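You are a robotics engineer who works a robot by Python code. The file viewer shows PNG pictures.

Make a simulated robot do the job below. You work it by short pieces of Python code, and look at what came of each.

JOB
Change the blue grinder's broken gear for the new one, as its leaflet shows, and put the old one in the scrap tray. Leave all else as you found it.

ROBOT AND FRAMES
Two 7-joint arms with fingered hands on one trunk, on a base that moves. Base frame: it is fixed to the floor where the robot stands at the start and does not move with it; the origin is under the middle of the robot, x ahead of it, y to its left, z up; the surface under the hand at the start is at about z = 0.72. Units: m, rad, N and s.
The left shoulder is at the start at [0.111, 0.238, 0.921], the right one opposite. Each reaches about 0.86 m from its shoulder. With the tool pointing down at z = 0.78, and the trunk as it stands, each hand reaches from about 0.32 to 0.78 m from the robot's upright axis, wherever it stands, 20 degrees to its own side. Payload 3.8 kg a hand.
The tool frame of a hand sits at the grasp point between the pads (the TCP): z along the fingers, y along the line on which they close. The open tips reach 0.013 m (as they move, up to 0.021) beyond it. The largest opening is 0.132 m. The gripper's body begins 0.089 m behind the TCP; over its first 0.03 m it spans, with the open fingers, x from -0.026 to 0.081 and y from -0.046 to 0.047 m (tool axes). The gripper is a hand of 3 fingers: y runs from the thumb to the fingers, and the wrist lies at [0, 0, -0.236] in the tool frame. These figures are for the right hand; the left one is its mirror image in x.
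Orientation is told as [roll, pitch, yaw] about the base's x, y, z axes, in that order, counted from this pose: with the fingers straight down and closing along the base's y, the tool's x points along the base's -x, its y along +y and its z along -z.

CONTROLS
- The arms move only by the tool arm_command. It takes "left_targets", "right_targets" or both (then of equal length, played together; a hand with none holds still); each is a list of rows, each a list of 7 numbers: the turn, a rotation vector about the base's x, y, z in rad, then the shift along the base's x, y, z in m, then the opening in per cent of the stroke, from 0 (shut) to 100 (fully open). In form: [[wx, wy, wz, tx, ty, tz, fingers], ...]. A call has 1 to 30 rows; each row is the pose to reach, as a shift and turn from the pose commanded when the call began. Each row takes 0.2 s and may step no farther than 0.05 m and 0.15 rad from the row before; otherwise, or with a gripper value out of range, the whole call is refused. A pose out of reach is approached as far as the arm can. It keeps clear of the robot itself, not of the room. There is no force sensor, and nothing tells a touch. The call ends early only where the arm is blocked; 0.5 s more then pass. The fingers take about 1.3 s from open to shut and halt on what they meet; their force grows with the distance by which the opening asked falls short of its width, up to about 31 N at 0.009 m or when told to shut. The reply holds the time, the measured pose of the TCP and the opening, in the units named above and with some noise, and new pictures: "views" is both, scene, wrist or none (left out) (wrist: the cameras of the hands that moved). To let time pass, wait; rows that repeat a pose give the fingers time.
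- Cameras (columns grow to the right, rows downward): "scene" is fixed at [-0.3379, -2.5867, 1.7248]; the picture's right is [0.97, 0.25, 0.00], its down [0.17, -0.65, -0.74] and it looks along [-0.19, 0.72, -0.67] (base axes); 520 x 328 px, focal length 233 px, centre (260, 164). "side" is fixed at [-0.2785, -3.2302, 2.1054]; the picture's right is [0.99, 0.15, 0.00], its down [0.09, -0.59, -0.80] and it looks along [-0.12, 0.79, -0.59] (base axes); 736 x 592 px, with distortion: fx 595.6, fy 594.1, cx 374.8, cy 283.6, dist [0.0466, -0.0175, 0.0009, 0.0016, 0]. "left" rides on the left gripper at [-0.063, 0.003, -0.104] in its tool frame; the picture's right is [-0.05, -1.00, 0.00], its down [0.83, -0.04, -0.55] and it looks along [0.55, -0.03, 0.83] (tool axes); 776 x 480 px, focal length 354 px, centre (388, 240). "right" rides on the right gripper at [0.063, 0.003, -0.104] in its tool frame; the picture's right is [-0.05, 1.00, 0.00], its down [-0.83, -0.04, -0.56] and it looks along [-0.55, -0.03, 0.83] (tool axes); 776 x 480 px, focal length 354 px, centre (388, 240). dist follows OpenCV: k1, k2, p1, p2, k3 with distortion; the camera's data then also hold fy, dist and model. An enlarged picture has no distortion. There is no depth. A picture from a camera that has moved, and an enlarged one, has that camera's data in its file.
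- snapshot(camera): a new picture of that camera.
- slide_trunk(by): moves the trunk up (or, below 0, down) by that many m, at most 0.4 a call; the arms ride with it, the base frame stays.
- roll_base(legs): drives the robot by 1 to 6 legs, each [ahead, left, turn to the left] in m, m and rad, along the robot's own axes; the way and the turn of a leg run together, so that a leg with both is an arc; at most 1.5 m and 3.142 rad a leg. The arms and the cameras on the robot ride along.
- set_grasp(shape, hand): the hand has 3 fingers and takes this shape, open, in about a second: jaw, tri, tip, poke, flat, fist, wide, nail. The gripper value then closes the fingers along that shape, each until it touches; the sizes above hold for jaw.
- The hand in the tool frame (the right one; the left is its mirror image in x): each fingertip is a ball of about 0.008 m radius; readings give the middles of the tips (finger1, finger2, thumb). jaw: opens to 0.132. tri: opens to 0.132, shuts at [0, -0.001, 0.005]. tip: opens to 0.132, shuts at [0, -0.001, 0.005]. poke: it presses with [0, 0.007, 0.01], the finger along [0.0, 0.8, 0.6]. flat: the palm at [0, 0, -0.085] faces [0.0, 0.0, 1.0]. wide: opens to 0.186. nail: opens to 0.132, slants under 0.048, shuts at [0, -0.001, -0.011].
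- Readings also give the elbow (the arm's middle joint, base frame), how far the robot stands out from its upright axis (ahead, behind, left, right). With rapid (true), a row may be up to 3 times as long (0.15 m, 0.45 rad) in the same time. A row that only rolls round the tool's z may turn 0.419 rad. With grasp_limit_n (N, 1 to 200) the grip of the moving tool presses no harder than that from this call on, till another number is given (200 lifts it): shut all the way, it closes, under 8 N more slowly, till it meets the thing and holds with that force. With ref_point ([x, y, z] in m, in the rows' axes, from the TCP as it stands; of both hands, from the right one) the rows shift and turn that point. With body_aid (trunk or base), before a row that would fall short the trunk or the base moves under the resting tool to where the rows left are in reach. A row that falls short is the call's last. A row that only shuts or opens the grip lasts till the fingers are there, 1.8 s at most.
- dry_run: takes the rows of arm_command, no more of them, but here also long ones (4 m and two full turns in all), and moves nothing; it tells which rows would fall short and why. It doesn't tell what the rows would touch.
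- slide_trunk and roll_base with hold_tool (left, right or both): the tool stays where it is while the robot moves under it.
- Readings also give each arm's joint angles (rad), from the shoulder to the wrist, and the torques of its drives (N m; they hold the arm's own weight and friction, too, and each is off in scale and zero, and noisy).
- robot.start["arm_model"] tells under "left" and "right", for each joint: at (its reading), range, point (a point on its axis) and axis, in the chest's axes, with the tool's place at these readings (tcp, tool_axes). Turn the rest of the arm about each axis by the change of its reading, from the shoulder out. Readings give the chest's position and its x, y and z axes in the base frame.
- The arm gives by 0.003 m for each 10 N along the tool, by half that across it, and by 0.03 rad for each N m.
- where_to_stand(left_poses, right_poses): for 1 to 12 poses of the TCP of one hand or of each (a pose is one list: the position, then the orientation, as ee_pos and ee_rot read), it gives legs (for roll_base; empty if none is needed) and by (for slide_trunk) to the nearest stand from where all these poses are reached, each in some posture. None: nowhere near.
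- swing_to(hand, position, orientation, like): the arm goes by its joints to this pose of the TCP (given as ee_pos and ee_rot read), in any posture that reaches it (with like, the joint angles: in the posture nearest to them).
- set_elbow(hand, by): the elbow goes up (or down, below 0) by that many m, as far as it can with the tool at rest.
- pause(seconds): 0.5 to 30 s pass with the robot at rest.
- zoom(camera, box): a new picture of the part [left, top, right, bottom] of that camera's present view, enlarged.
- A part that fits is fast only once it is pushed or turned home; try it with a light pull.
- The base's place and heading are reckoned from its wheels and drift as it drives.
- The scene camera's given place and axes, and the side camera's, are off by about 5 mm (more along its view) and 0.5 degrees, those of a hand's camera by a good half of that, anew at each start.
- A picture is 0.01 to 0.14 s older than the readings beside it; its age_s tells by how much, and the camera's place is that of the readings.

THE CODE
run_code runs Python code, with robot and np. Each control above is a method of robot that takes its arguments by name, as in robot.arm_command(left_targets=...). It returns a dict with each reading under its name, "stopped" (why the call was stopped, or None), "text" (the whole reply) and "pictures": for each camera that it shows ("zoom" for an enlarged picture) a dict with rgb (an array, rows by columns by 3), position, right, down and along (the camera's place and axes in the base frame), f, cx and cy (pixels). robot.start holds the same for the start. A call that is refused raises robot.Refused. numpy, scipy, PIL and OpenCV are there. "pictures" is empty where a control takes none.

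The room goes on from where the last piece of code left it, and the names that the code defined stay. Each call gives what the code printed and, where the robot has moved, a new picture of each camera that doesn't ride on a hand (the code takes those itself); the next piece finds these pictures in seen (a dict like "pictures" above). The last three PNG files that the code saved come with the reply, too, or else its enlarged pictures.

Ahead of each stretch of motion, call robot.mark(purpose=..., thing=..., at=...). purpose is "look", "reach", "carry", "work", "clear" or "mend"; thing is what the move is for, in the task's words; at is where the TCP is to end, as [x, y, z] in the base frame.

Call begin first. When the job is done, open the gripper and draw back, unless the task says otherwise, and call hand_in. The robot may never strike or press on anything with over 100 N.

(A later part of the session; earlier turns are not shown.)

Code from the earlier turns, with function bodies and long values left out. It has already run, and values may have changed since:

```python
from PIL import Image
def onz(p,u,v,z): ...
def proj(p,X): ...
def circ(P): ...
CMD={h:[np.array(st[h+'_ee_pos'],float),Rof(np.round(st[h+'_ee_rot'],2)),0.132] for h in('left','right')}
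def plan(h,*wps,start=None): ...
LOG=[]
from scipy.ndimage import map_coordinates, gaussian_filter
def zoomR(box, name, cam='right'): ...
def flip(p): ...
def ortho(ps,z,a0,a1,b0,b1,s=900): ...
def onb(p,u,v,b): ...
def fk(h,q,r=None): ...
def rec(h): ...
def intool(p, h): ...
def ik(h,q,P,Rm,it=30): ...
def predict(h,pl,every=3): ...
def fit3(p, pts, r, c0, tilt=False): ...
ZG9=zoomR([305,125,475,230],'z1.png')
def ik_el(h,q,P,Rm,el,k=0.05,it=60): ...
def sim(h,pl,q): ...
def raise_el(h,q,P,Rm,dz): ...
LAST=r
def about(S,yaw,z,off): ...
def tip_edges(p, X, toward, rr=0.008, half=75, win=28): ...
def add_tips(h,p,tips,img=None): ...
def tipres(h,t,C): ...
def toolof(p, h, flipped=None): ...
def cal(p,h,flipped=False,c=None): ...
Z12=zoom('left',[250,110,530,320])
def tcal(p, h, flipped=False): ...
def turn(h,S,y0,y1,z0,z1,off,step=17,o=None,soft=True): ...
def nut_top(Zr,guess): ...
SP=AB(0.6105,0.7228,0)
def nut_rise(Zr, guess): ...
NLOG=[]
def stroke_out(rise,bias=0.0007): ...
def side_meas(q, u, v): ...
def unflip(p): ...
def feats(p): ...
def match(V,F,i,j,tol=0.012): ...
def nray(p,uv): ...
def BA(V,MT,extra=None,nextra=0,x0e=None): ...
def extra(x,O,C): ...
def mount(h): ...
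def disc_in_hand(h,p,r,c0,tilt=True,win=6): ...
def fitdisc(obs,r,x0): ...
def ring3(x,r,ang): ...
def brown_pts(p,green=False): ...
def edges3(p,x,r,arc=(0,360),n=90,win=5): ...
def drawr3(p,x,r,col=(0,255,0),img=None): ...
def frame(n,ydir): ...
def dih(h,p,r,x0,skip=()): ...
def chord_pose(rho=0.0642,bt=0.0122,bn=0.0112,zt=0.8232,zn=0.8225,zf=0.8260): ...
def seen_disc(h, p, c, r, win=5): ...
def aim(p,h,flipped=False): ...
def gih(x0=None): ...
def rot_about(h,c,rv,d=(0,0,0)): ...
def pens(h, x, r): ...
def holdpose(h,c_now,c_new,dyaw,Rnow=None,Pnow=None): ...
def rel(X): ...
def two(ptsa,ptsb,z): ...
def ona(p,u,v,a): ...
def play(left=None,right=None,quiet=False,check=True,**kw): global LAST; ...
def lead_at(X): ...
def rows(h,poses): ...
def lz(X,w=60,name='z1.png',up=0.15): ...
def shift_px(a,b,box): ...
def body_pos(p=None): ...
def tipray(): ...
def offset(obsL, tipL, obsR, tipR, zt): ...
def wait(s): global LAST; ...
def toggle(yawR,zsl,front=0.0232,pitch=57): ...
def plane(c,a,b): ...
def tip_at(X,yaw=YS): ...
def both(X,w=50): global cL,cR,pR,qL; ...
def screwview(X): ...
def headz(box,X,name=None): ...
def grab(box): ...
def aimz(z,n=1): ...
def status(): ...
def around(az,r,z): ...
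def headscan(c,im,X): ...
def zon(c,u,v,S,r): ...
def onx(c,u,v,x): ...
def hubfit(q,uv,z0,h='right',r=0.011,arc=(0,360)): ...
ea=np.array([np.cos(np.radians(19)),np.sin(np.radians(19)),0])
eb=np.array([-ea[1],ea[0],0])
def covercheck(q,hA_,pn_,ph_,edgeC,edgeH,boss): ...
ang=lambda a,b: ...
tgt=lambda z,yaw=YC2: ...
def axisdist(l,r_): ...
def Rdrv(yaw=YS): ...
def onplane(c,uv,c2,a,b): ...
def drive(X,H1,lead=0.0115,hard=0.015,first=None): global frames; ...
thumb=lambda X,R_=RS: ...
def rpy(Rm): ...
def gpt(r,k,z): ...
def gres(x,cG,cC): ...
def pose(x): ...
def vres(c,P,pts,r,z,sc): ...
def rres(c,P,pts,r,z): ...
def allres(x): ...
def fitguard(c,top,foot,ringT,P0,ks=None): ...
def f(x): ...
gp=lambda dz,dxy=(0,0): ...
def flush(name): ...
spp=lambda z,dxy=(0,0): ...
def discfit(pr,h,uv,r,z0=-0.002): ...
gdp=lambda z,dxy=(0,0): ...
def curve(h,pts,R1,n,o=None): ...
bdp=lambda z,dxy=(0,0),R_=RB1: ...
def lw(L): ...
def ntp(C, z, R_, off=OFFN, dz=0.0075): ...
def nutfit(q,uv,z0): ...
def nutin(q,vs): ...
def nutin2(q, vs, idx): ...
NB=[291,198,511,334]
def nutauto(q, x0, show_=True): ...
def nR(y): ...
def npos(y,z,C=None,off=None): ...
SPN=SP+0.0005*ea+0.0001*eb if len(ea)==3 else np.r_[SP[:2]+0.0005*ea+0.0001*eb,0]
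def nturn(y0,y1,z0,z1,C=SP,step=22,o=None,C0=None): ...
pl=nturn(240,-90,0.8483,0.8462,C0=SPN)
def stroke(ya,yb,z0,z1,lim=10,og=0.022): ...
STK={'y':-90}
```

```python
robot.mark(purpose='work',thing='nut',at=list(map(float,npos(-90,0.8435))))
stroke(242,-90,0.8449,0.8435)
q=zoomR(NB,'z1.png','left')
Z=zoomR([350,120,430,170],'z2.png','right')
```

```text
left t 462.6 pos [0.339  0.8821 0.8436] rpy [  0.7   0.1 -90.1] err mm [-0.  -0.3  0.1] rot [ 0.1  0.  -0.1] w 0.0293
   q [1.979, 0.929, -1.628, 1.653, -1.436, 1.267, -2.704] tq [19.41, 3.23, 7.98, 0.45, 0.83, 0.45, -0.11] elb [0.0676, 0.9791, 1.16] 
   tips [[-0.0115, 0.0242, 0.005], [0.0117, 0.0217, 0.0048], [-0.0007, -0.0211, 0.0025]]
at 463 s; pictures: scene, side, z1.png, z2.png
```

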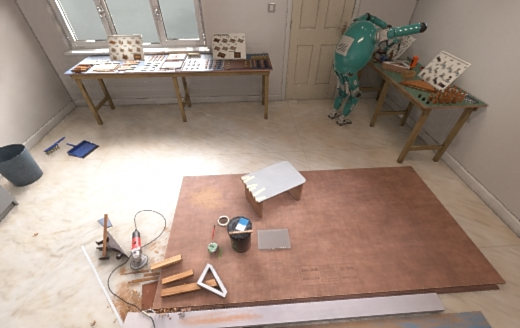

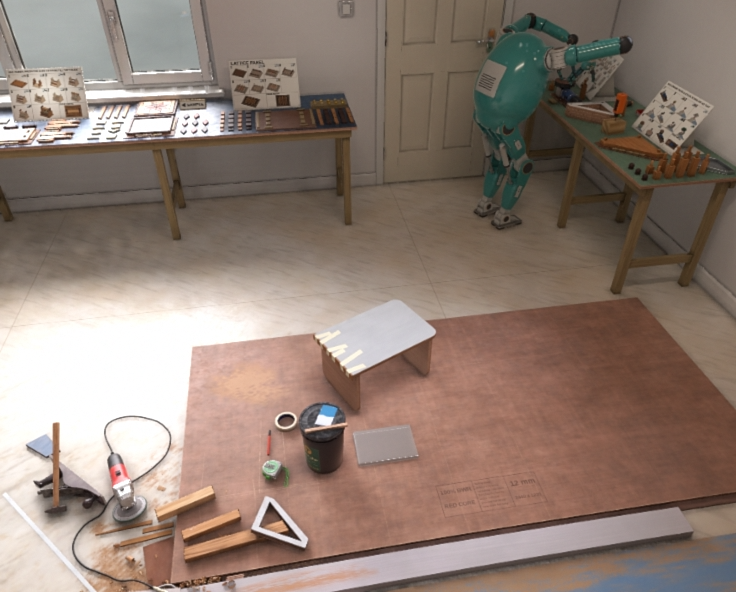

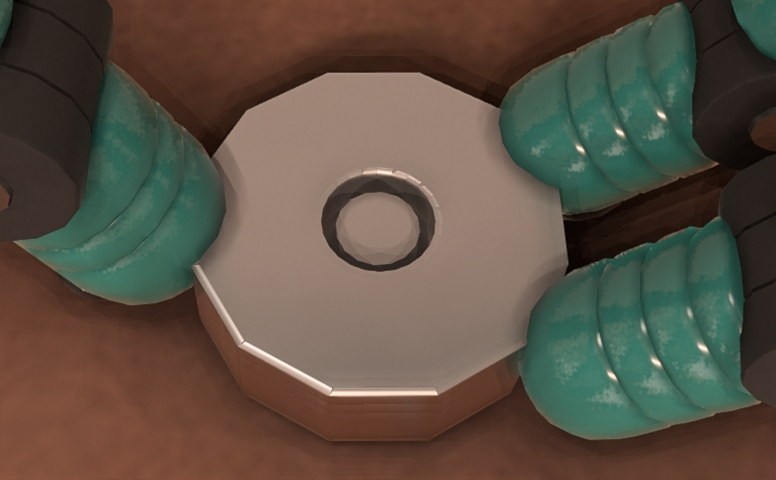

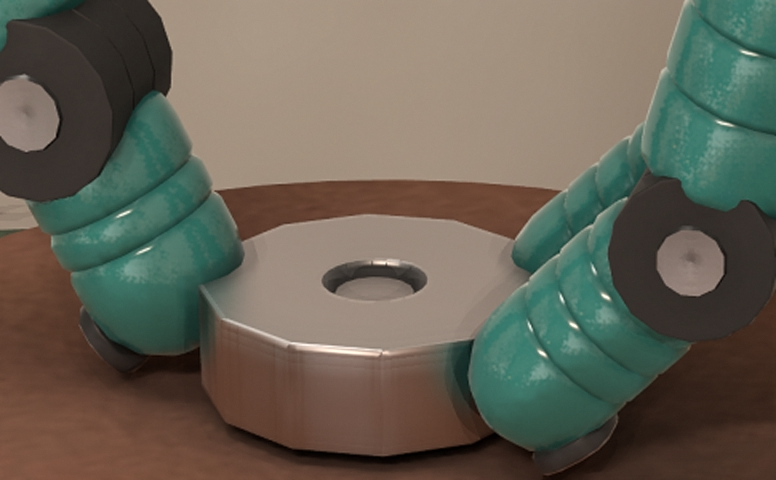

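```python
pics=[(k,v) for k,v in list(globals().items()) if isinstance(v,dict) and 'rgb' in v]
print([(k,np.round(v['position'],3).tolist(),round(v['f'])) for k,v in pics])
Image.fromarray(NLOG[0][1]['rgb']).save('n0.png')
import os,glob
print(sorted(glob.glob('*.png'),key=os.path.getmtime)[:60])
for i,L in enumerate(LOG[4:14],4): print(i,L['time'],L['left_ee_pos'],np.round(np.degrees(L['left_ee_rot']),1),L['left_width'],L['left_joint torques'][-1])
```

```text
('Zg1', [0.63, -0.106, 0.905], 1698), ('Ra', [0.629, -0.113, 0.85], 354), ('Rb', [0.629, -0.112, 0.849], 849), ('S', [-0.278, -3.23, 2.105], 1200), ('R3', [0.337, 0.204, 1.108], 354), ('L3', [0.201, 0.765, 1.056], 354), ('ZD', [-0.278, -3.23, 2.105], 7046), ('R4', [0.285, 0.485, 1.109], 354), ('L4', [0.15, 1.047, 1.055], 354), ('Z4', [-0.278, -3.23, 2.105], 3430), ('ZR4', [0.285, 0.485, 1.109], 707), ('R5', [0.367, 0.542, 1.108], 354), ('L5', [0.051, 1.026, 1.055], 354), ('Z5', [-0.278, -3.23, 2.105], 1679), ('ZG5', [0.367, 0.542, 1.108], 970), ('ZS6', [-0.278, -3.23, 2.105], 7328), ('R6', [0.367, 0.543, 1.108], 354), ('Zh', [0.354, 0.827, 0.94], 2496), ('Zh0', [-0.064, 0.003, 0.105], 1212), ('c', [0.311, 0.833, 0.96], 4574), ('Rb0', [-0.064, 0.003, 0.105], 849), ('R7', [0.482, 0.696, 0.875], 354), ('R8', [0.483, 0.695, 0.85], 354), ('R9', [0.437, 0.566, 0.979], 354), ('ZG9', [0.437, 0.566, 0.979], 1614), ('q', [0.342, 0.819, 0.949], 1247), ('q1', [0.325, 1.034, 0.839], 1061), ('S0', [-0.278, -3.23, 2.105], 596), ('qa', [0.285, 0.858, 0.974], 808), ('Lz', [0.052, 1.027, 1.056], 566), ('L10', [0.394, 0.848, 1.065], 354), ('ZL10', [0.394, 0.848, 1.065], 772), ('L11', [0.345, 0.819, 0.976], 354), ('ZL11', [0.345, 0.819, 0.976], 808), ('Rn', [0.436, 0.567, 0.979], 354), ('L12', [0.342, 0.819, 0.947], 354), ('Z12', [0.342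, 0.819, 0.947], 808), ('L13', [0.342, 0.819, 0.948], 354), ('Z13', [0.342, 0.819, 0.948], 808), ('ZR13', [0.435, 0.567, 0.978], 1614), ('L14', [0.364, 0.939, 0.948], 354), ('Z14', [0.364, 0.939, 0.948], 808), ('ZR14', [0.436, 0.566, 0.978], 1614), ('L15', [0.312, 0.831, 0.949], 354), ('Z15', [0.312, 0.831, 0.949], 808), ('ZR15', [0.435, 0.567, 0.978], 1614), ('Zr', [0.397, 0.705, 1.089], 2829), ('ZN16', [0.311, 0.828, 0.959], 808), ('L17', [0.122, 0.958, 0.845], 354), ('ZL17', [0.122, 0.958, 0.845], 762), ('ZR17', [0.435, 0.567, 0.978], 1614), ('Za17', [0.122, 0.958, 0.845], 1960), ('Zb17', [0.122, 0.958, 0.845], 1415), ('Zc17', [0.122, 0.958, 0.845], 1698), ('q9', [0.437, 0.567, 0.976], 354), ('L18', [0.147, 0.963, 0.839], 354), ('ZL18', [0.147, 0.963, 0.839], 808), ('L19', [0.318, 0.959, 0.976], 354), ('Zl', [0.131, 0.969, 0.887], 3772), ('L20', [0.32, 0.959, 0.935], 354), ('ZR20', [0.435, 0.567, 0.978], 1358), ('L21', [0.32, 0.959, 0.936], 354), ('ZR21', [0.436, 0.567, 0.978], 1358), ('c0', [0.436, 0.566, 0.977], 3395), ('L22', [0.319, 0.96, 0.955], 354), ('ZR22', [0.435, 0.567, 0.978], 1358), ('ql', [0.15, 0.986, 0.883], 2493), ('qr', [0.297, 0.793, 1.044], 1095), ('L23', [0.319, 0.964, 0.96], 354), ('ZR23', [0.435, 0.567, 0.978], 1358), ('ZR24', [0.435, 0.567, 0.978], 1358), ('L24', [0.32, 0.961, 0.954], 354), ('L25', [0.32, 0.96, 0.954], 354), ('ZR25', [0.435, 0.567, 0.978], 1358), ('ZL25', [0.32, 0.96, 0.954], 606), ('qf', [0.322, 0.957, 0.949], 354), ('L26', [0.327, 0.911, 0.961], 354), ('ZR26', [0.436, 0.567, 0.978], 1358), ('L27', [0.326, 0.912, 0.968], 354), ('ZR27', [0.435, 0.567, 0.978], 1358), ('L28', [0.141, 0.933, 0.871], 354), ('L29', [0.141, 0.931, 0.842], 354), ('L30', [0.133, 0.969, 0.886], 354), ('ZR30', [0.435, 0.567, 0.978], 1614), ('ZL30', [0.133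, 0.969, 0.886], 1098), ('c2', [0.435, 0.566, 0.977], 1525), ('R31', [0.356, 0.822, 0.952], 354), ('ZL31', [0.132, 0.969, 0.887], 915), ('Q', [0.508, 0.558, 0.9], 354), ('R32', [0.357, 0.822, 0.925], 354), ('ZL32', [0.132, 0.969, 0.887], 1415), ('ZL33', [0.131, 0.969, 0.887], 915), ('ZL34', [0.131, 0.969, 0.887], 915), ('R34', [0.351, 0.828, 0.955], 354), ('L34', [0.131, 0.969, 0.887], 354), ('ZL34b', [0.131, 0.969, 0.887], 1098), ('Zh34', [0.351, 0.828, 0.955], 2425), ('R35', [0.353, 0.827, 0.956], 354), ('ZL35', [0.132, 0.969, 0.887], 915), ('q5', [0.366, 0.541, 1.106], 354), ('q19', [0.32, 0.956, 0.971], 354), ('R36', [0.509, 0.56, 0.917], 354), ('ZS36', [-0.278, -3.23, 2.105], 6278), ('ZS37', [-0.278, -3.23, 2.105], 8782), ('R38', [0.508, 0.561, 0.9], 354), ('R39', [0.378, 0.617, 1.003], 354), ('ZL39', [0.132, 0.969, 0.887], 1171), ('L40', [0.323, 0.941, 0.967], 354), ('ZL40', [0.323, 0.941, 0.967], 849), ('qb', [0.285, 0.858, 0.974], 808), ('Z41', [0.32, 0.94, 0.924], 893), ('Z42', [0.322, 0.942, 0.97], 893), ('L43', [0.322, 0.942, 0.97], 354), ('R43', [0.377, 0.617, 1.004], 354), ('ZS43', [-0.278, -3.23, 2.105], 8800), ('L44', [0.225, 0.987, 0.962], 354), ('R45', [0.288, 0.848, 0.968], 354), ('R46', [0.288, 0.848, 0.912], 354), ('R47', [0.287, 0.849, 0.922], 354), ('R48', [0.356, 0.433, 0.973], 354), ('R49', [0.375, 0.364, 0.871], 354), ('R50', [0.374, 0.365, 0.846], 354), ('ZS50', [-0.278, -3.23, 2.105], 6278), ('R51', [0.426, 0.376, 0.971], 354), ('ZD51', [0.426, 0.376, 0.971], 1543), ('R52', [0.571, 0.371, 1.08], 354), ('ZD52', [0.571, 0.371, 1.08], 849), ('q2', [0.31, 0.829, 0.966], 4574), ('qz', [0.57, 0.373, 1.079], 849), ('qd', [0.424, 0.376, 0.969], 1543), ('R53', [0.554, 0.372, 0.969], 354), ('ZS53', [-0.278, -3.23, 2.105], 6278), ('R54', [0.554, 0.372, 0.969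], 354), ('ZS54', [-0.278, -3.23, 2.105], 6278), ('R55', [0.554, 0.369, 1.055], 354), ('ZS55', [-0.278, -3.23, 2.105], 7328), ('ZC55', [-0.338, -2.587, 1.725], 2390), ('ZT55', [0.554, 0.369, 1.055], 2829), ('L56', [0.282, 0.941, 0.96], 354), ('R56', [0.397, 0.705, 1.089], 354), ('Zn', [0.282, 0.941, 0.96], 1415), ('Zr2', [0.397, 0.705, 1.089], 2829), ('L57', [0.145, 0.987, 0.887], 354), ('R57', [0.297, 0.795, 1.045], 354), ('ZB', [0.143, 0.987, 0.887], 2493), ('ZR57', [0.297, 0.795, 1.045], 1095), ('q45', [0.287, 0.847, 0.966], 354), ('q57', [0.297, 0.793, 1.044], 354), ('qL', [0.153, 0.978, 0.913], 686), ('ZR58', [0.297, 0.797, 1.037], 2612), ('Z0_', [0.145, 0.987, 0.888], 3048), ('Z1_', [0.144, 0.988, 0.887], 3920), ('R59', [0.296, 0.797, 1.032], 354), ('R60', [0.298, 0.796, 1.051], 354), ('R61', [0.344, 0.817, 1.09], 354), ('L61', [0.279, 0.944, 0.949], 354), ('pt', [-0.066, 0.003, 0.104], 2829), ('pR', [0.548, 0.375, 1.033], 2122), ('cL', [0.157, 0.977, 0.908], 686), ('cR', [0.435, 0.566, 0.977], 3395), ('full', [0.147, 0.985, 0.883], 354), ('qS', [0.142, 0.987, 0.887], 1054), ('cS', [0.147, 0.985, 0.883], 1054), ('C0', [0.148, 0.986, 0.882], 2541), ('CB', [0.149, 0.986, 0.883], 2541), ('cl', [0.157, 0.977, 0.909], 354), ('pl_cov', [0.328, 0.944, 0.907], 354), ('qcov', [0.328, 0.944, 0.907], 679), ('pr', [0.435, 0.567, 0.978], 354), ('qR', [0.434, 0.567, 0.978], 1960), ('ct', [0.059, 0.002, 0.1], 1247), ('qbe', [0.32, 0.94, 0.902], 849), ('qq', [0.285, 0.858, 0.974], 808), ('qog', [0.286, 0.856, 0.896], 849), ('q3', [0.414, 0.728, 0.93], 1543), ('pRtip', [0.397, 0.703, 1.091], 2829), ('qB', [0.143, 0.987, 0.886], 5489), ('qg', [0.388, 0.352, 0.91], 575), ('cG', [0.386, 0.351, 0.909], 575), ('qc', [0.388, 0.352, 0.91], 1257), ('cC', [0.386, 0.351, 0.909], 1257), ('c46',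 [0.287, 0.847, 0.911], 354), ('c49', [0.374, 0.362, 0.87], 354), ('c50', [0.373, 0.364, 0.845], 354), ('cr', [0.515, 0.544, 0.947], 354), ('pr2', [0.372, 0.348, 0.873], 354), ('pr3', [0.285, 0.858, 0.974], 354), ('ta', [-0.066, 0.003, 0.104], 808), ('tb_', [-0.066, 0.003, 0.104], 808), ('tr', [-0.066, 0.003, 0.104], 808), ('f0', [0.153, 0.976, 0.914], 2744), ('f1', [0.152, 0.978, 0.914], 2742), ('Z', [0.435, 0.567, 0.978], 3395), ('c3', [0.435, 0.566, 0.977], 2738), ('snapL', [0.278, 0.881, 0.977], 354), ('ZREF', [0.435, 0.567, 0.978], 3395)]
['z.png', 'r.png', 'l.png', 'z3.png', 'z0.png', 'z1.png', 'z2.png', 'n0.png']
4 27.0 [0.0051, 0.985, 0.9509] [ 0.1  0.  38.7] 0.132 -0.01
5 28.2 [0.005, 0.985, 0.9508] [ 0.1  0.  38.7] 0.132 -0.04
6 29.5 [0.005, 0.985, 0.9508] [ 0.1  0.  38.7] 0.132 -0.02
7 32.3 [0.005, 0.9848, 0.9509] [ 0.1  0.  38.7] 0.132 0.0
8 37.8 [0.3416, 0.8818, 0.8719] [ -0.1  -0.1 -90. ] 0.0587 -0.04
9 39.1 [0.3399, 0.8819, 0.842] [  0.   -0.1 -89.8] 0.0502 0.03
10 40.2 [0.3398, 0.8822, 0.8426] [ -0.1   0.  -89.9] 0.0289 0.02
11 43.1 [0.3454, 0.8789, 0.8431] [ 0.2  0.  70.1] 0.0222 -0.02
12 45.6 [0.34, 0.8846, 0.8442] [   0.1    0.1 -119.9] 0.022 0.07
13 47.1 [0.3398, 0.8849, 0.8426] [   0.2   -0.2 -119.9] 0.0461 -0.02
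at 463 s; pictures: n0.png
```

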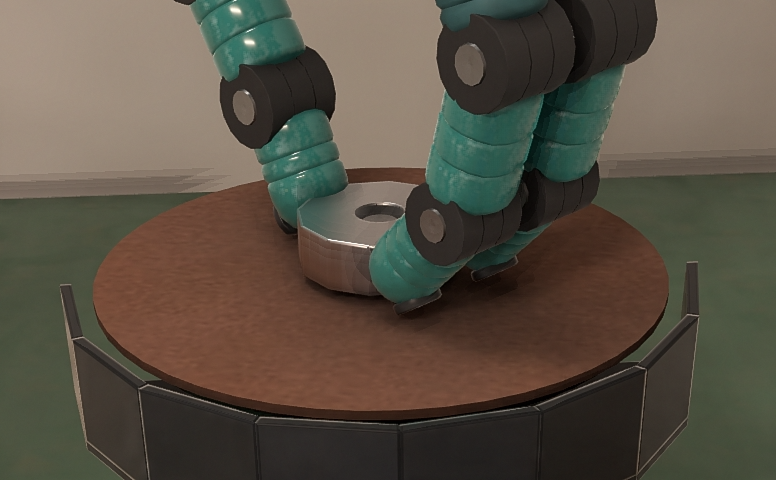

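```python
def crop(p,X,half,out=(776,480)):
    cc=proj(p,X);s=p['f']*half
    im=Image.fromarray(p['rgb']);return im.resize(out,Image.BICUBIC,box=(cc[0]-s,cc[1]-s*480/776,cc[0]+s,cc[1]+s*480/776))
print([ (k,np.round(globals()[k]['right'],2)) for k in('Z12','ZG9','Z13','ZL11')])
X=np.r_[SP[:2],0.838]
ZGn=zoomR([303,112,473,217],'tmp.png','right')
a=crop(cal(ZG9,'right',True),X,0.09);b=crop(cal(ZGn,'right',True),X,0.09)
im=Image.new('RGB',(776,960));im.paste(a,(0,0));im.paste(b,(0,480));im.save('z1.png')
a=crop(cal(Z12,'left',True),X,0.24);b=crop(cal(q,'left',True),X,0.24*0.75).resize((582,360))
im=Image.new('RGB',(776,840));im.paste(a,(0,0));im.paste(b,(97,480));im.save('z2.png')
os.remove('tmp.png')
```

```text
[('Z12', array([-1.  , -0.06, -0.  ])), ('ZG9', array([ 0.96,  0.28, -0.02])), ('Z13', array([-1.  , -0.05, -0.  ])), ('ZL11', array([-1.  , -0.05,  0.  ]))]
at 463 s; pictures: z1.png, z2.png
```

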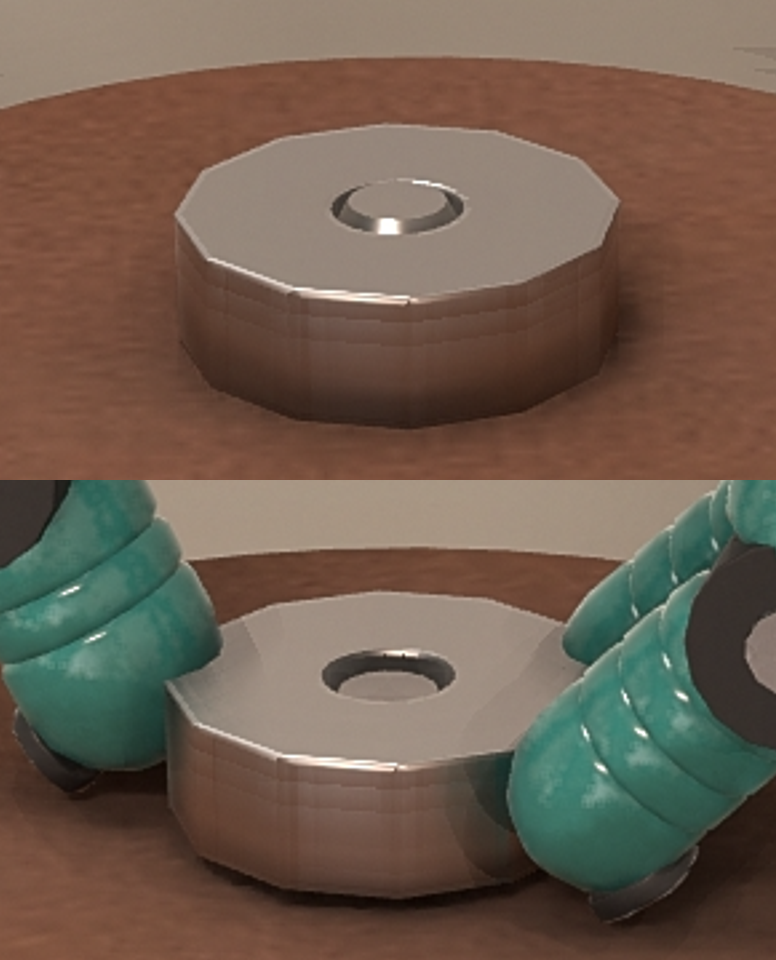

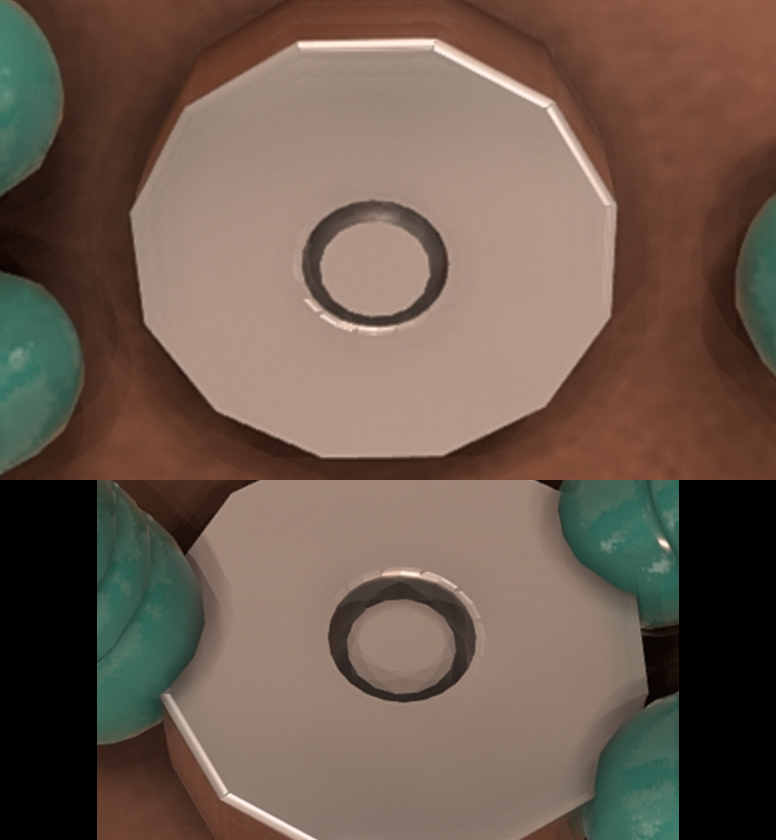

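```python
robot.mark(purpose='work',thing='nut',at=list(map(float,npos(-90,0.8424))))
stroke(242,-90,0.8437,0.8424)
q=zoomR(NB,'z1.png','left')
Z=zoomR([350,120,430,170],'z2.png','right')
```

```text
left t 472.9 pos [0.3399 0.8832 0.8418] rpy [  1.    0.  -90.1] err mm [ 0.9  0.8 -0.6] rot [-0.  -0.3 -0.1] w 0.0295
   q [1.97, 0.939, -1.613, 1.66, -1.447, 1.269, -2.7] tq [20.04, 3.02, 8.65, 0.51, 0.76, 0.2, -0.1] elb [0.0639, 0.9793, 1.1555] 
   tips [[-0.012, 0.0239, 0.005], [0.0123, 0.0216, 0.0054], [-0.0004, -0.0207, 0.0027]]
at 473 s; pictures: scene, side, z1.png, z2.png
```

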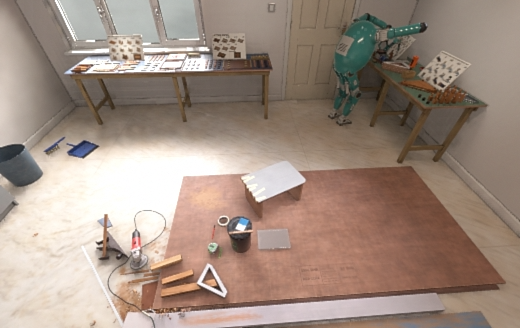

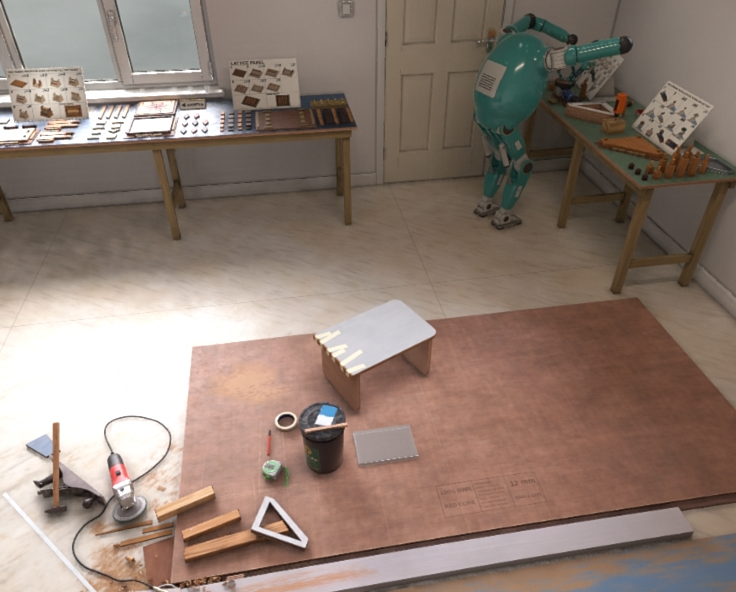

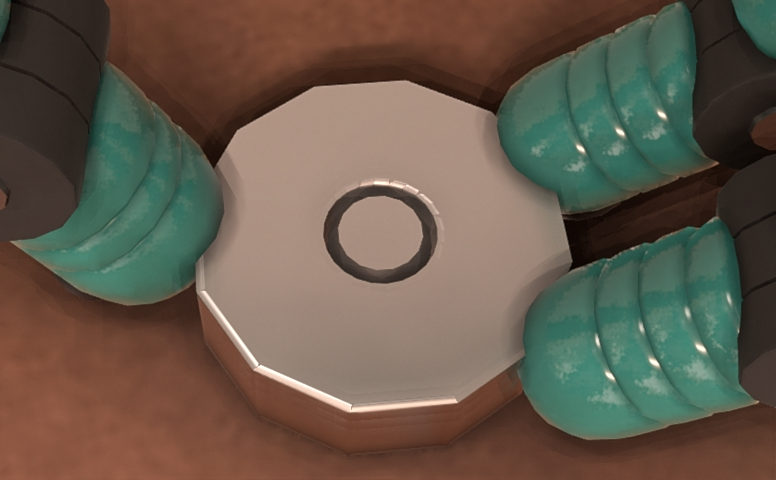

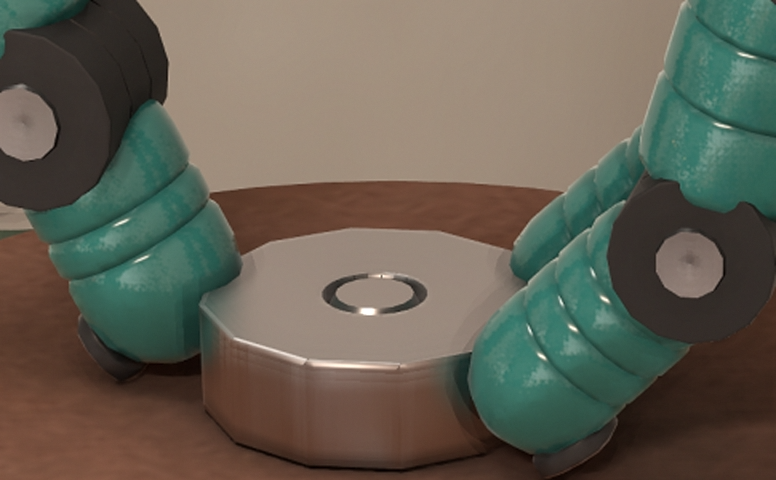

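```python
robot.mark(purpose='work',thing='nut',at=list(map(float,npos(20,0.8416))))
stroke(187,57,0.8421,0.8416,lim=30,og=0.020)
q=zoomR(NB,'z1.png','left')
Z=zoomR([350,120,430,170],'z2.png','right')
```

```text
left t 480.1 pos [0.3444 0.8793 0.8433] rpy [ 0.6  0.1 57. ] err mm [ 0.2 -1.1  1.7] rot [-0.1 -0.   0. ] w 0.0271
   q [2.084, 0.894, -1.766, 1.621, -1.346, 1.203, -0.157] tq [18.69, 3.12, 6.73, -0.01, 0.35, 0.37, -0.09] elb [0.0765, 0.966, 1.1832] 
   tips [[-0.0117, 0.0216, 0.0045], [0.012, 0.0199, 0.0049], [-0.0009, -0.0209, 0.0037]]
at 480 s; pictures: scene, side, z1.png, z2.png
```

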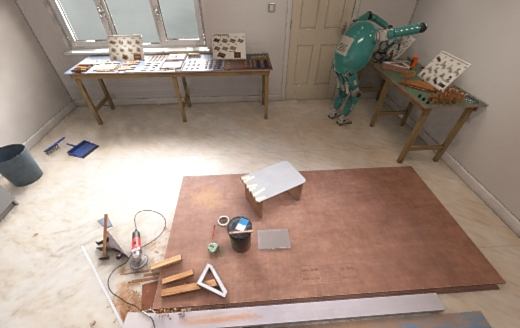

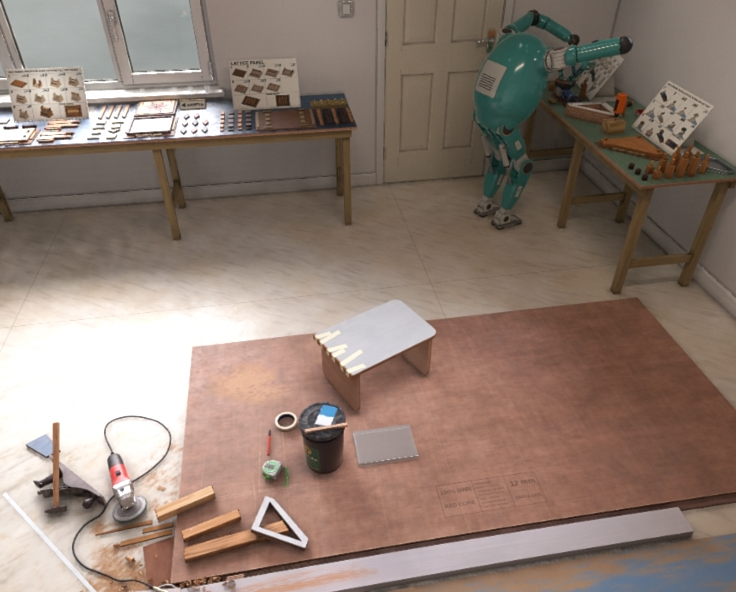

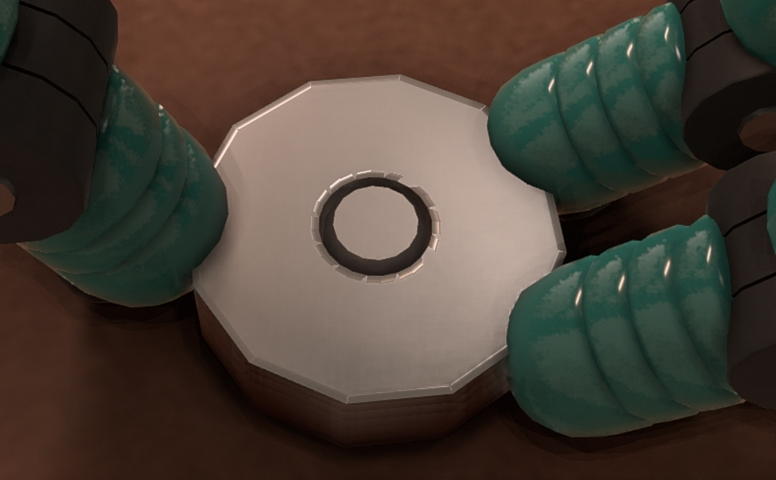

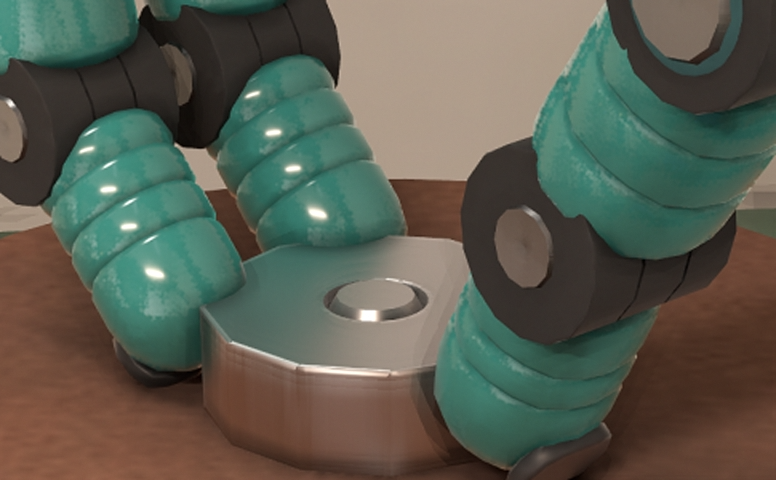

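```python
def nmore(y1,z=0.8416,n=None):
    y0=STK['y'];n=n or int(np.ceil(abs(y1-y0)/7))
    pl=[[npos(y,z),nR(y),CMD['left'][2]] for y in np.linspace(y0,y1,n+1)[1:]]
    play(left=pl);STK['y']=y1
nmore(37,0.8413)
q=zoomR(NB,'z1.png','left')
Z=zoomR([350,120,430,170],'z2.png','right')
```

```text
left t 481.2 pos [0.3406 0.8781 0.8417] rpy [ 1.   0.  37.1] err mm [-2.9 -1.6  0.4] rot [0.2 0.2 0.1] w 0.0249
   q [2.065, 0.899, -1.738, 1.639, -1.375, 1.222, -0.485] tq [20.48, 3.42, 7.85, -1.82, -1.19, -0.51, -0.07] elb [0.0748, 0.9684, 1.1787] 
   tips [[-0.0121, 0.0203, 0.004], [0.0125, 0.0164, 0.003], [-0.0002, -0.0165, 0.0028]]
at 481 s; pictures: scene, side, z1.png, z2.png
```

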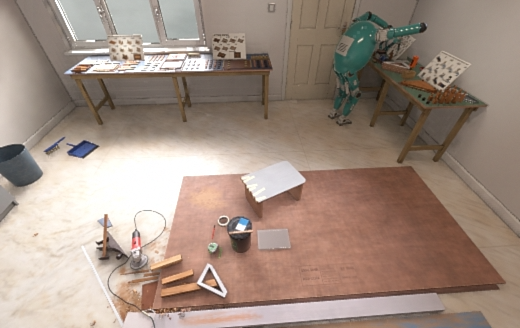

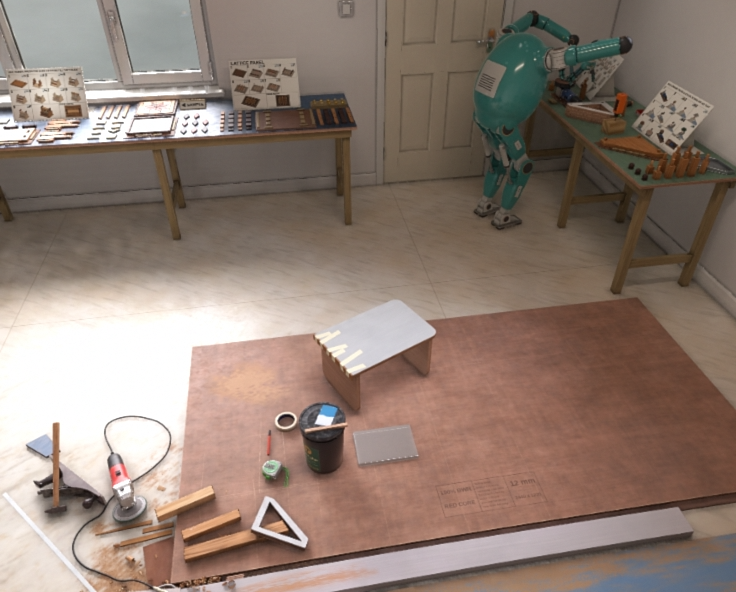

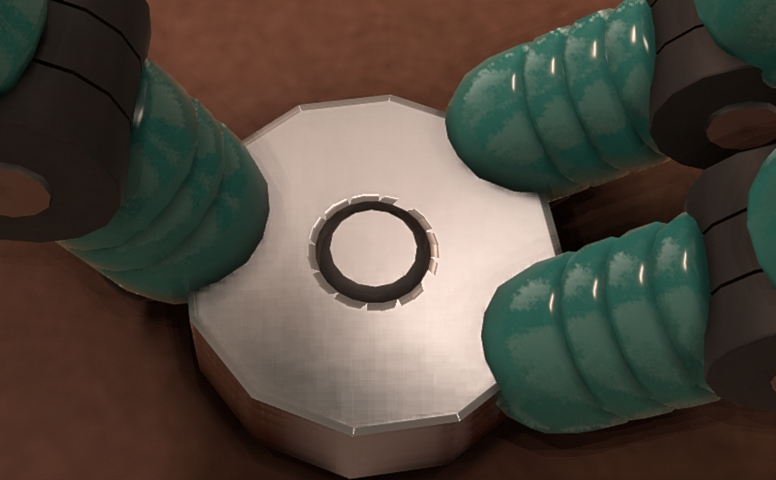

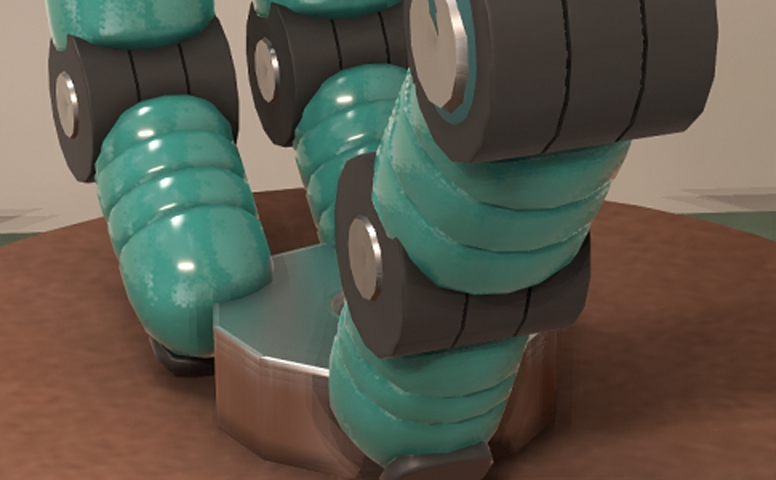

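```python
robot.mark(purpose='work',thing='nut',at=list(map(float,npos(37,0.8418))))
play(left=plan('left',dict(o=0.046,z=0.8420,n=2)))
q=zoomR(NB,'z1.png','left')
Z=zoomR([350,120,430,170],'z2.png','right')
ZGn=zoomR([303,112,473,217],'z3.png','right')
```

```text
left t 482.7 pos [0.3437 0.8798 0.8426] rpy [ 0.7  0.1 37. ] err mm [0.2 0.1 0.6] rot [-0.  0. -0.] w 0.0467
   q [2.063, 0.897, -1.735, 1.628, -1.37, 1.223, -0.496] tq [20.94, 2.84, 7.66, -0.62, -0.12, 0.05, 0.02] elb [0.0797, 0.9687, 1.1753] 
   tips [[-0.0128, 0.0303, 0.0049], [0.0115, 0.0302, 0.0046], [0.0, -0.0317, 0.0033]]
at 483 s; pictures: scene, side, z1.png, z2.png, z3.png
```

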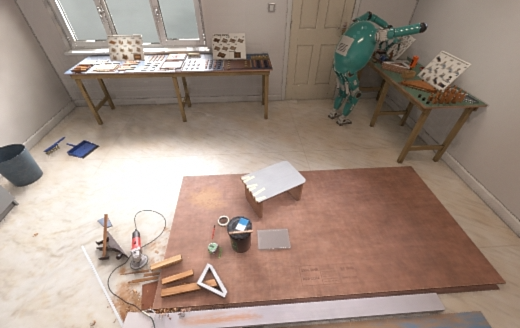

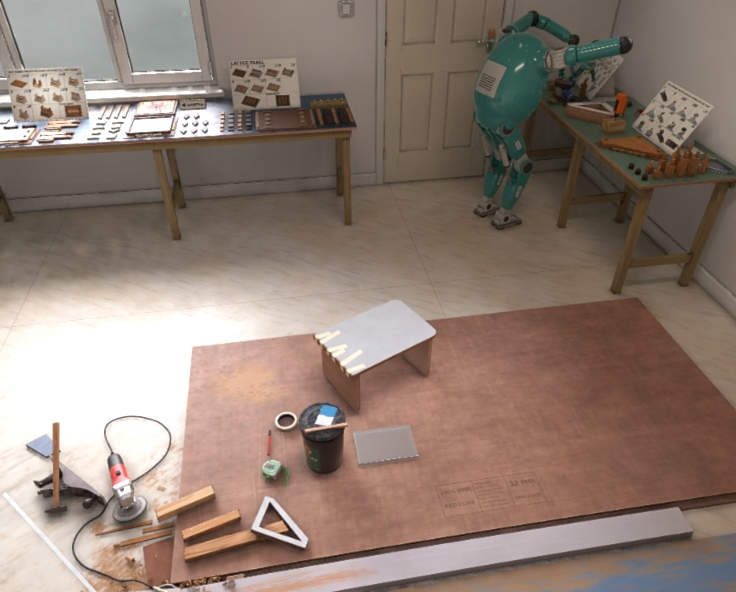

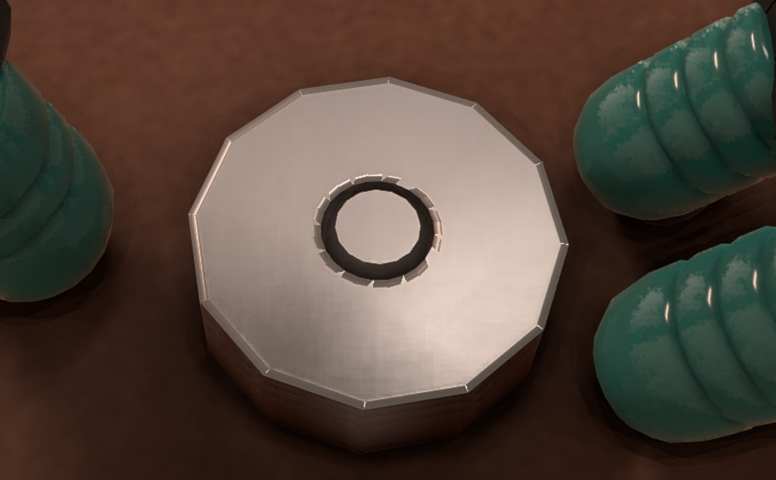

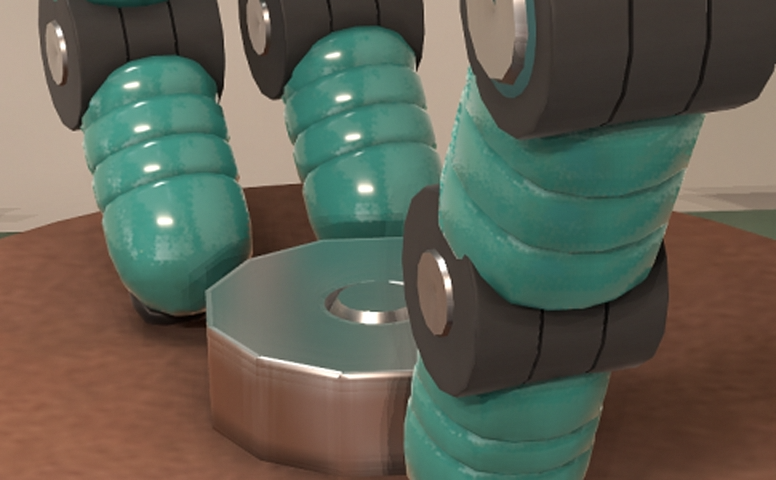

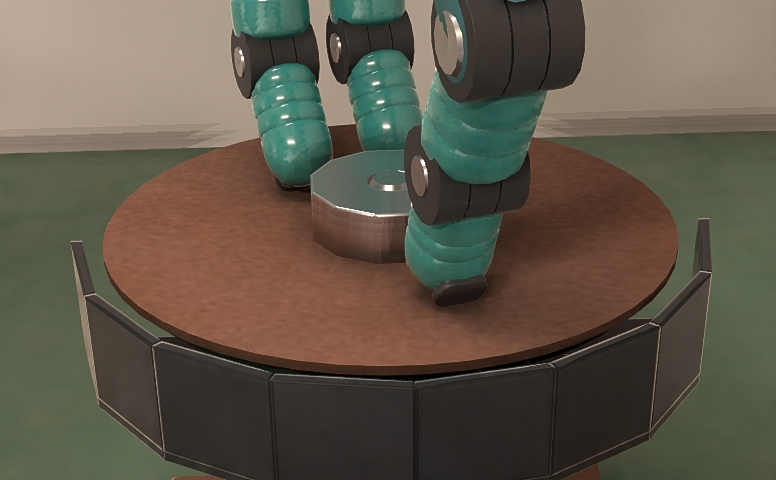

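```python
x=nutin2(q,[(389,78),(476,103),(541,162),(567,244),(543,327),(468,389),(365,406),(266,374),(201,302),(190,214),(228,138),(300,91)],list(range(12)))
def proud(p,flipped,uv=None):
    c=cal(p,'left',flipped);g=gaussian_filter(p['rgb'].astype(float).mean(2),.6)
    best=None
    # find dark ring: inner (tip flat) and outer (bore) edges along rays
    C0=np.r_[SP[:2],0.840] if uv is None else onz(c,*uv,0.840)
    for it in range(3):
        I=[];O=[]
        for a in np.linspace(0,2*np.pi,72,endpoint=False):
            rs=np.linspace(0.0028,0.0066,77);Pn=C0+rs[:,None]*np.array([np.cos(a),np.sin(a),0]);uv_=proj(c,Pn)
            v=map_coordinates(g,[uv_[:,1]-.5,uv_[:,0]-.5],order=1);d=np.gradient(v)
            i=np.argmin(d[:45]);j=i+2+np.argmax(d[i+2:]);I.append(Pn[i]);O.append(Pn[j])
        def rob(P):
            P=np.array(P)
            for k in range(4):
                cc,r,e=circ(P);res=np.abs(np.linalg.norm(P[:,:2]-cc,axis=1)-r);P=P[res<=max(np.percentile(res,85),5e-5)]
            return cc,r
        (ci,ri),(co,ro)=rob(I),rob(O);C0=np.r_[(ci+co)/2,0.840]
    d=np.r_[ci,0.84]-np.array(c['position']);hd=np.linalg.norm(d[:2]);u=d[:2]/hd
    return dict(proud_mm=round(float((ci-co)@u*abs(d[2])/hd*1e3),3),side=round(float(np.cross(u,ci-co)*1e3),3),ri=round(ri,5),ro=round(ro,5),c=np.round(co,4))
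print('orig',proud(Z12,False) if Z12['down'][2]<0 or True else '')
print(Z12['down'],q['down'])
print('now',proud(q,True,(378,229)))
```

```text
nut top in tool [0.     0.0023 0.0036] spin 28.4 tilt [-0.6 -0.4] rms 0.82
orig {'proud_mm': 0.617, 'side': 0.006, 'ri': np.float64(0.00397), 'ro': np.float64(0.00529), 'c': array([0.341 , 0.8816])}
[-0.0465  0.8308  0.5547] [ 0.6339  0.5389 -0.5548]
now {'proud_mm': 1.01, 'side': -0.372, 'ri': np.float64(0.00395), 'ro': np.float64(0.00573), 'c': array([0.3425, 0.8837])}
at 483 s; pictures: none, as the robot has not moved
```

```python
def proud(p,flipped,uv=None,h='left'):
    c=cal(p,h,flipped);g=gaussian_filter(p['rgb'].astype(float).mean(2),.5)
    C0=np.r_[SP[:2],0.840] if uv is None else onz(c,*uv,0.840)
    for it in range(3):
        I=[];O=[]
        for a in np.linspace(0,2*np.pi,72,endpoint=False):
            rs=np.linspace(0.0030,0.0062,129);Pn=C0+rs[:,None]*np.array([np.cos(a),np.sin(a),0]);uv_=proj(c,Pn)
            v=map_coordinates(g,[uv_[:,1]-.5,uv_[:,0]-.5],order=1);d=np.gradient(v);m=np.argmin(v)
            if m<5 or m>122: continue
            i=np.argmin(d[:m+1]);dd=d[m:];pk=[k for k in range(1,len(dd)-1) if dd[k]>=dd[k-1] and dd[k]>=dd[k+1] and dd[k]>0.4*dd.max()]
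            if not pk: continue
            I.append(Pn[i]);O.append(Pn[m+pk[0]])
        def rob(P):
            P=np.array(P)
            for k in range(4):
                cc,r,e=circ(P);res=np.abs(np.linalg.norm(P[:,:2]-cc,axis=1)-r);P=P[res<=max(np.percentile(res,85),4e-5)]
            return cc,r
        (ci,ri),(co,ro)=rob(I),rob(O);C0=np.r_[(ci+co)/2,0.840]
    d=np.r_[ci,0.84]-np.array(c['position']);hd=np.linalg.norm(d[:2]);u=d[:2]/hd;e=ci-co
    return dict(proud_mm=round(float(e@u*abs(d[2])/hd*1e3),3),side=round(float((u[0]*e[1]-u[1]*e[0])*1e3),3),ri=round(float(ri),5),ro=round(float(ro),5))
def nutang(p,flipped,vs,h='left'):
    c=cal(p,h,flipped);V=np.array([onz(c,u,v,0.8395) for u,v in vs]);cc=circ(V)[0];a=np.arctan2(V[:,1]-cc[1],V[:,0]-cc[0])
    return round(float(np.degrees(np.angle(np.exp(12j*a).mean())/12)%30),1)
print('orig',proud(Z12,False))
q2=zoomR([368,243,428,280],'z1.png','left')
print('now',proud(q,True,(378,229)),proud(q2,True))
print('angle now',nutang(q,True,[(389,78),(476,103),(541,162),(567,244),(543,327),(468,389),(365,406),(266,374),(201,302),(190,214),(228,138),(300,91)]))
Image.fromarray(Z12['rgb']).save('z2.png')
```

```text
orig {'proud_mm': 0.645, 'side': -0.018, 'ri': 0.00397, 'ro': 0.00531}
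now {'proud_mm': 0.625, 'side': -0.008, 'ri': 0.00394, 'ro': 0.00528} {'proud_mm': 0.067, 'side': -0.121, 'ri': 0.00391, 'ro': 0.00553}
angle now 5.3
at 483 s; pictures: z1.png, z2.png
```

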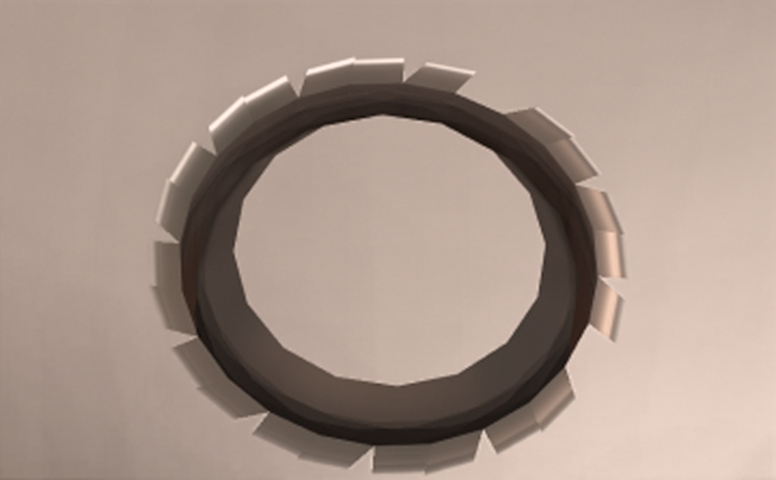

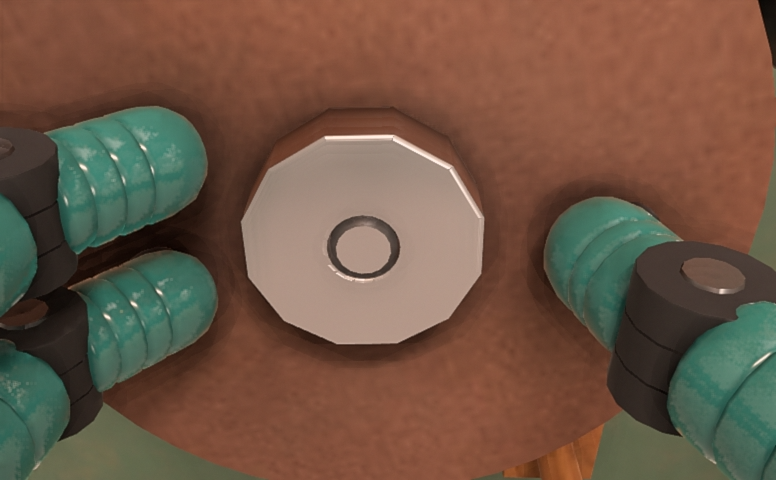

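```python
RL=1.1
robot.mark(purpose='work',thing='nut',at=list(map(float,npos(-5,0.8408))))
pl=[[npos(29,0.8414),nR(29),0.043],[npos(21,0.8409),nR(21),0.040],[npos(20,0.8408),nR(20),0.034],[npos(20,0.8408),nR(20),0.0225],[npos(20,0.8408),nR(20),0.0225]]
pl+=[[npos(y,0.8408),nR(y),0.0225] for y in(15,8,1,-5)]
play(left=pl,grasp_limit_n=20);STK['y']=-5
q=zoomR(NB,'z1.png','left')
Z=zoomR([350,120,430,170],'z2.png','right')
print(proud(q,True,(378,229)))
```

```text
left t 485.4 pos [0.3426 0.8791 0.8433] rpy [ 1.1 -0.2 -4.8] err mm [ 1.1 -0.2  2.5] rot [-0.  -0.2  0.2] w 0.0251
   q [2.037, 0.908, -1.7, 1.655, -1.412, 1.236, -1.197] tq [18.48, 3.69, 6.09, -0.2, -0.12, 0.66, -0.1] elb [0.0735, 0.9713, 1.1703] 
   tips [[-0.0118, 0.0185, 0.005], [0.0124, 0.0196, 0.0042], [-0.0002, -0.0175, 0.002]]
{'proud_mm': 0.745, 'side': -0.002, 'ri': 0.00398, 'ro': 0.00533}
at 486 s; pictures: scene, side, z1.png, z2.png
```

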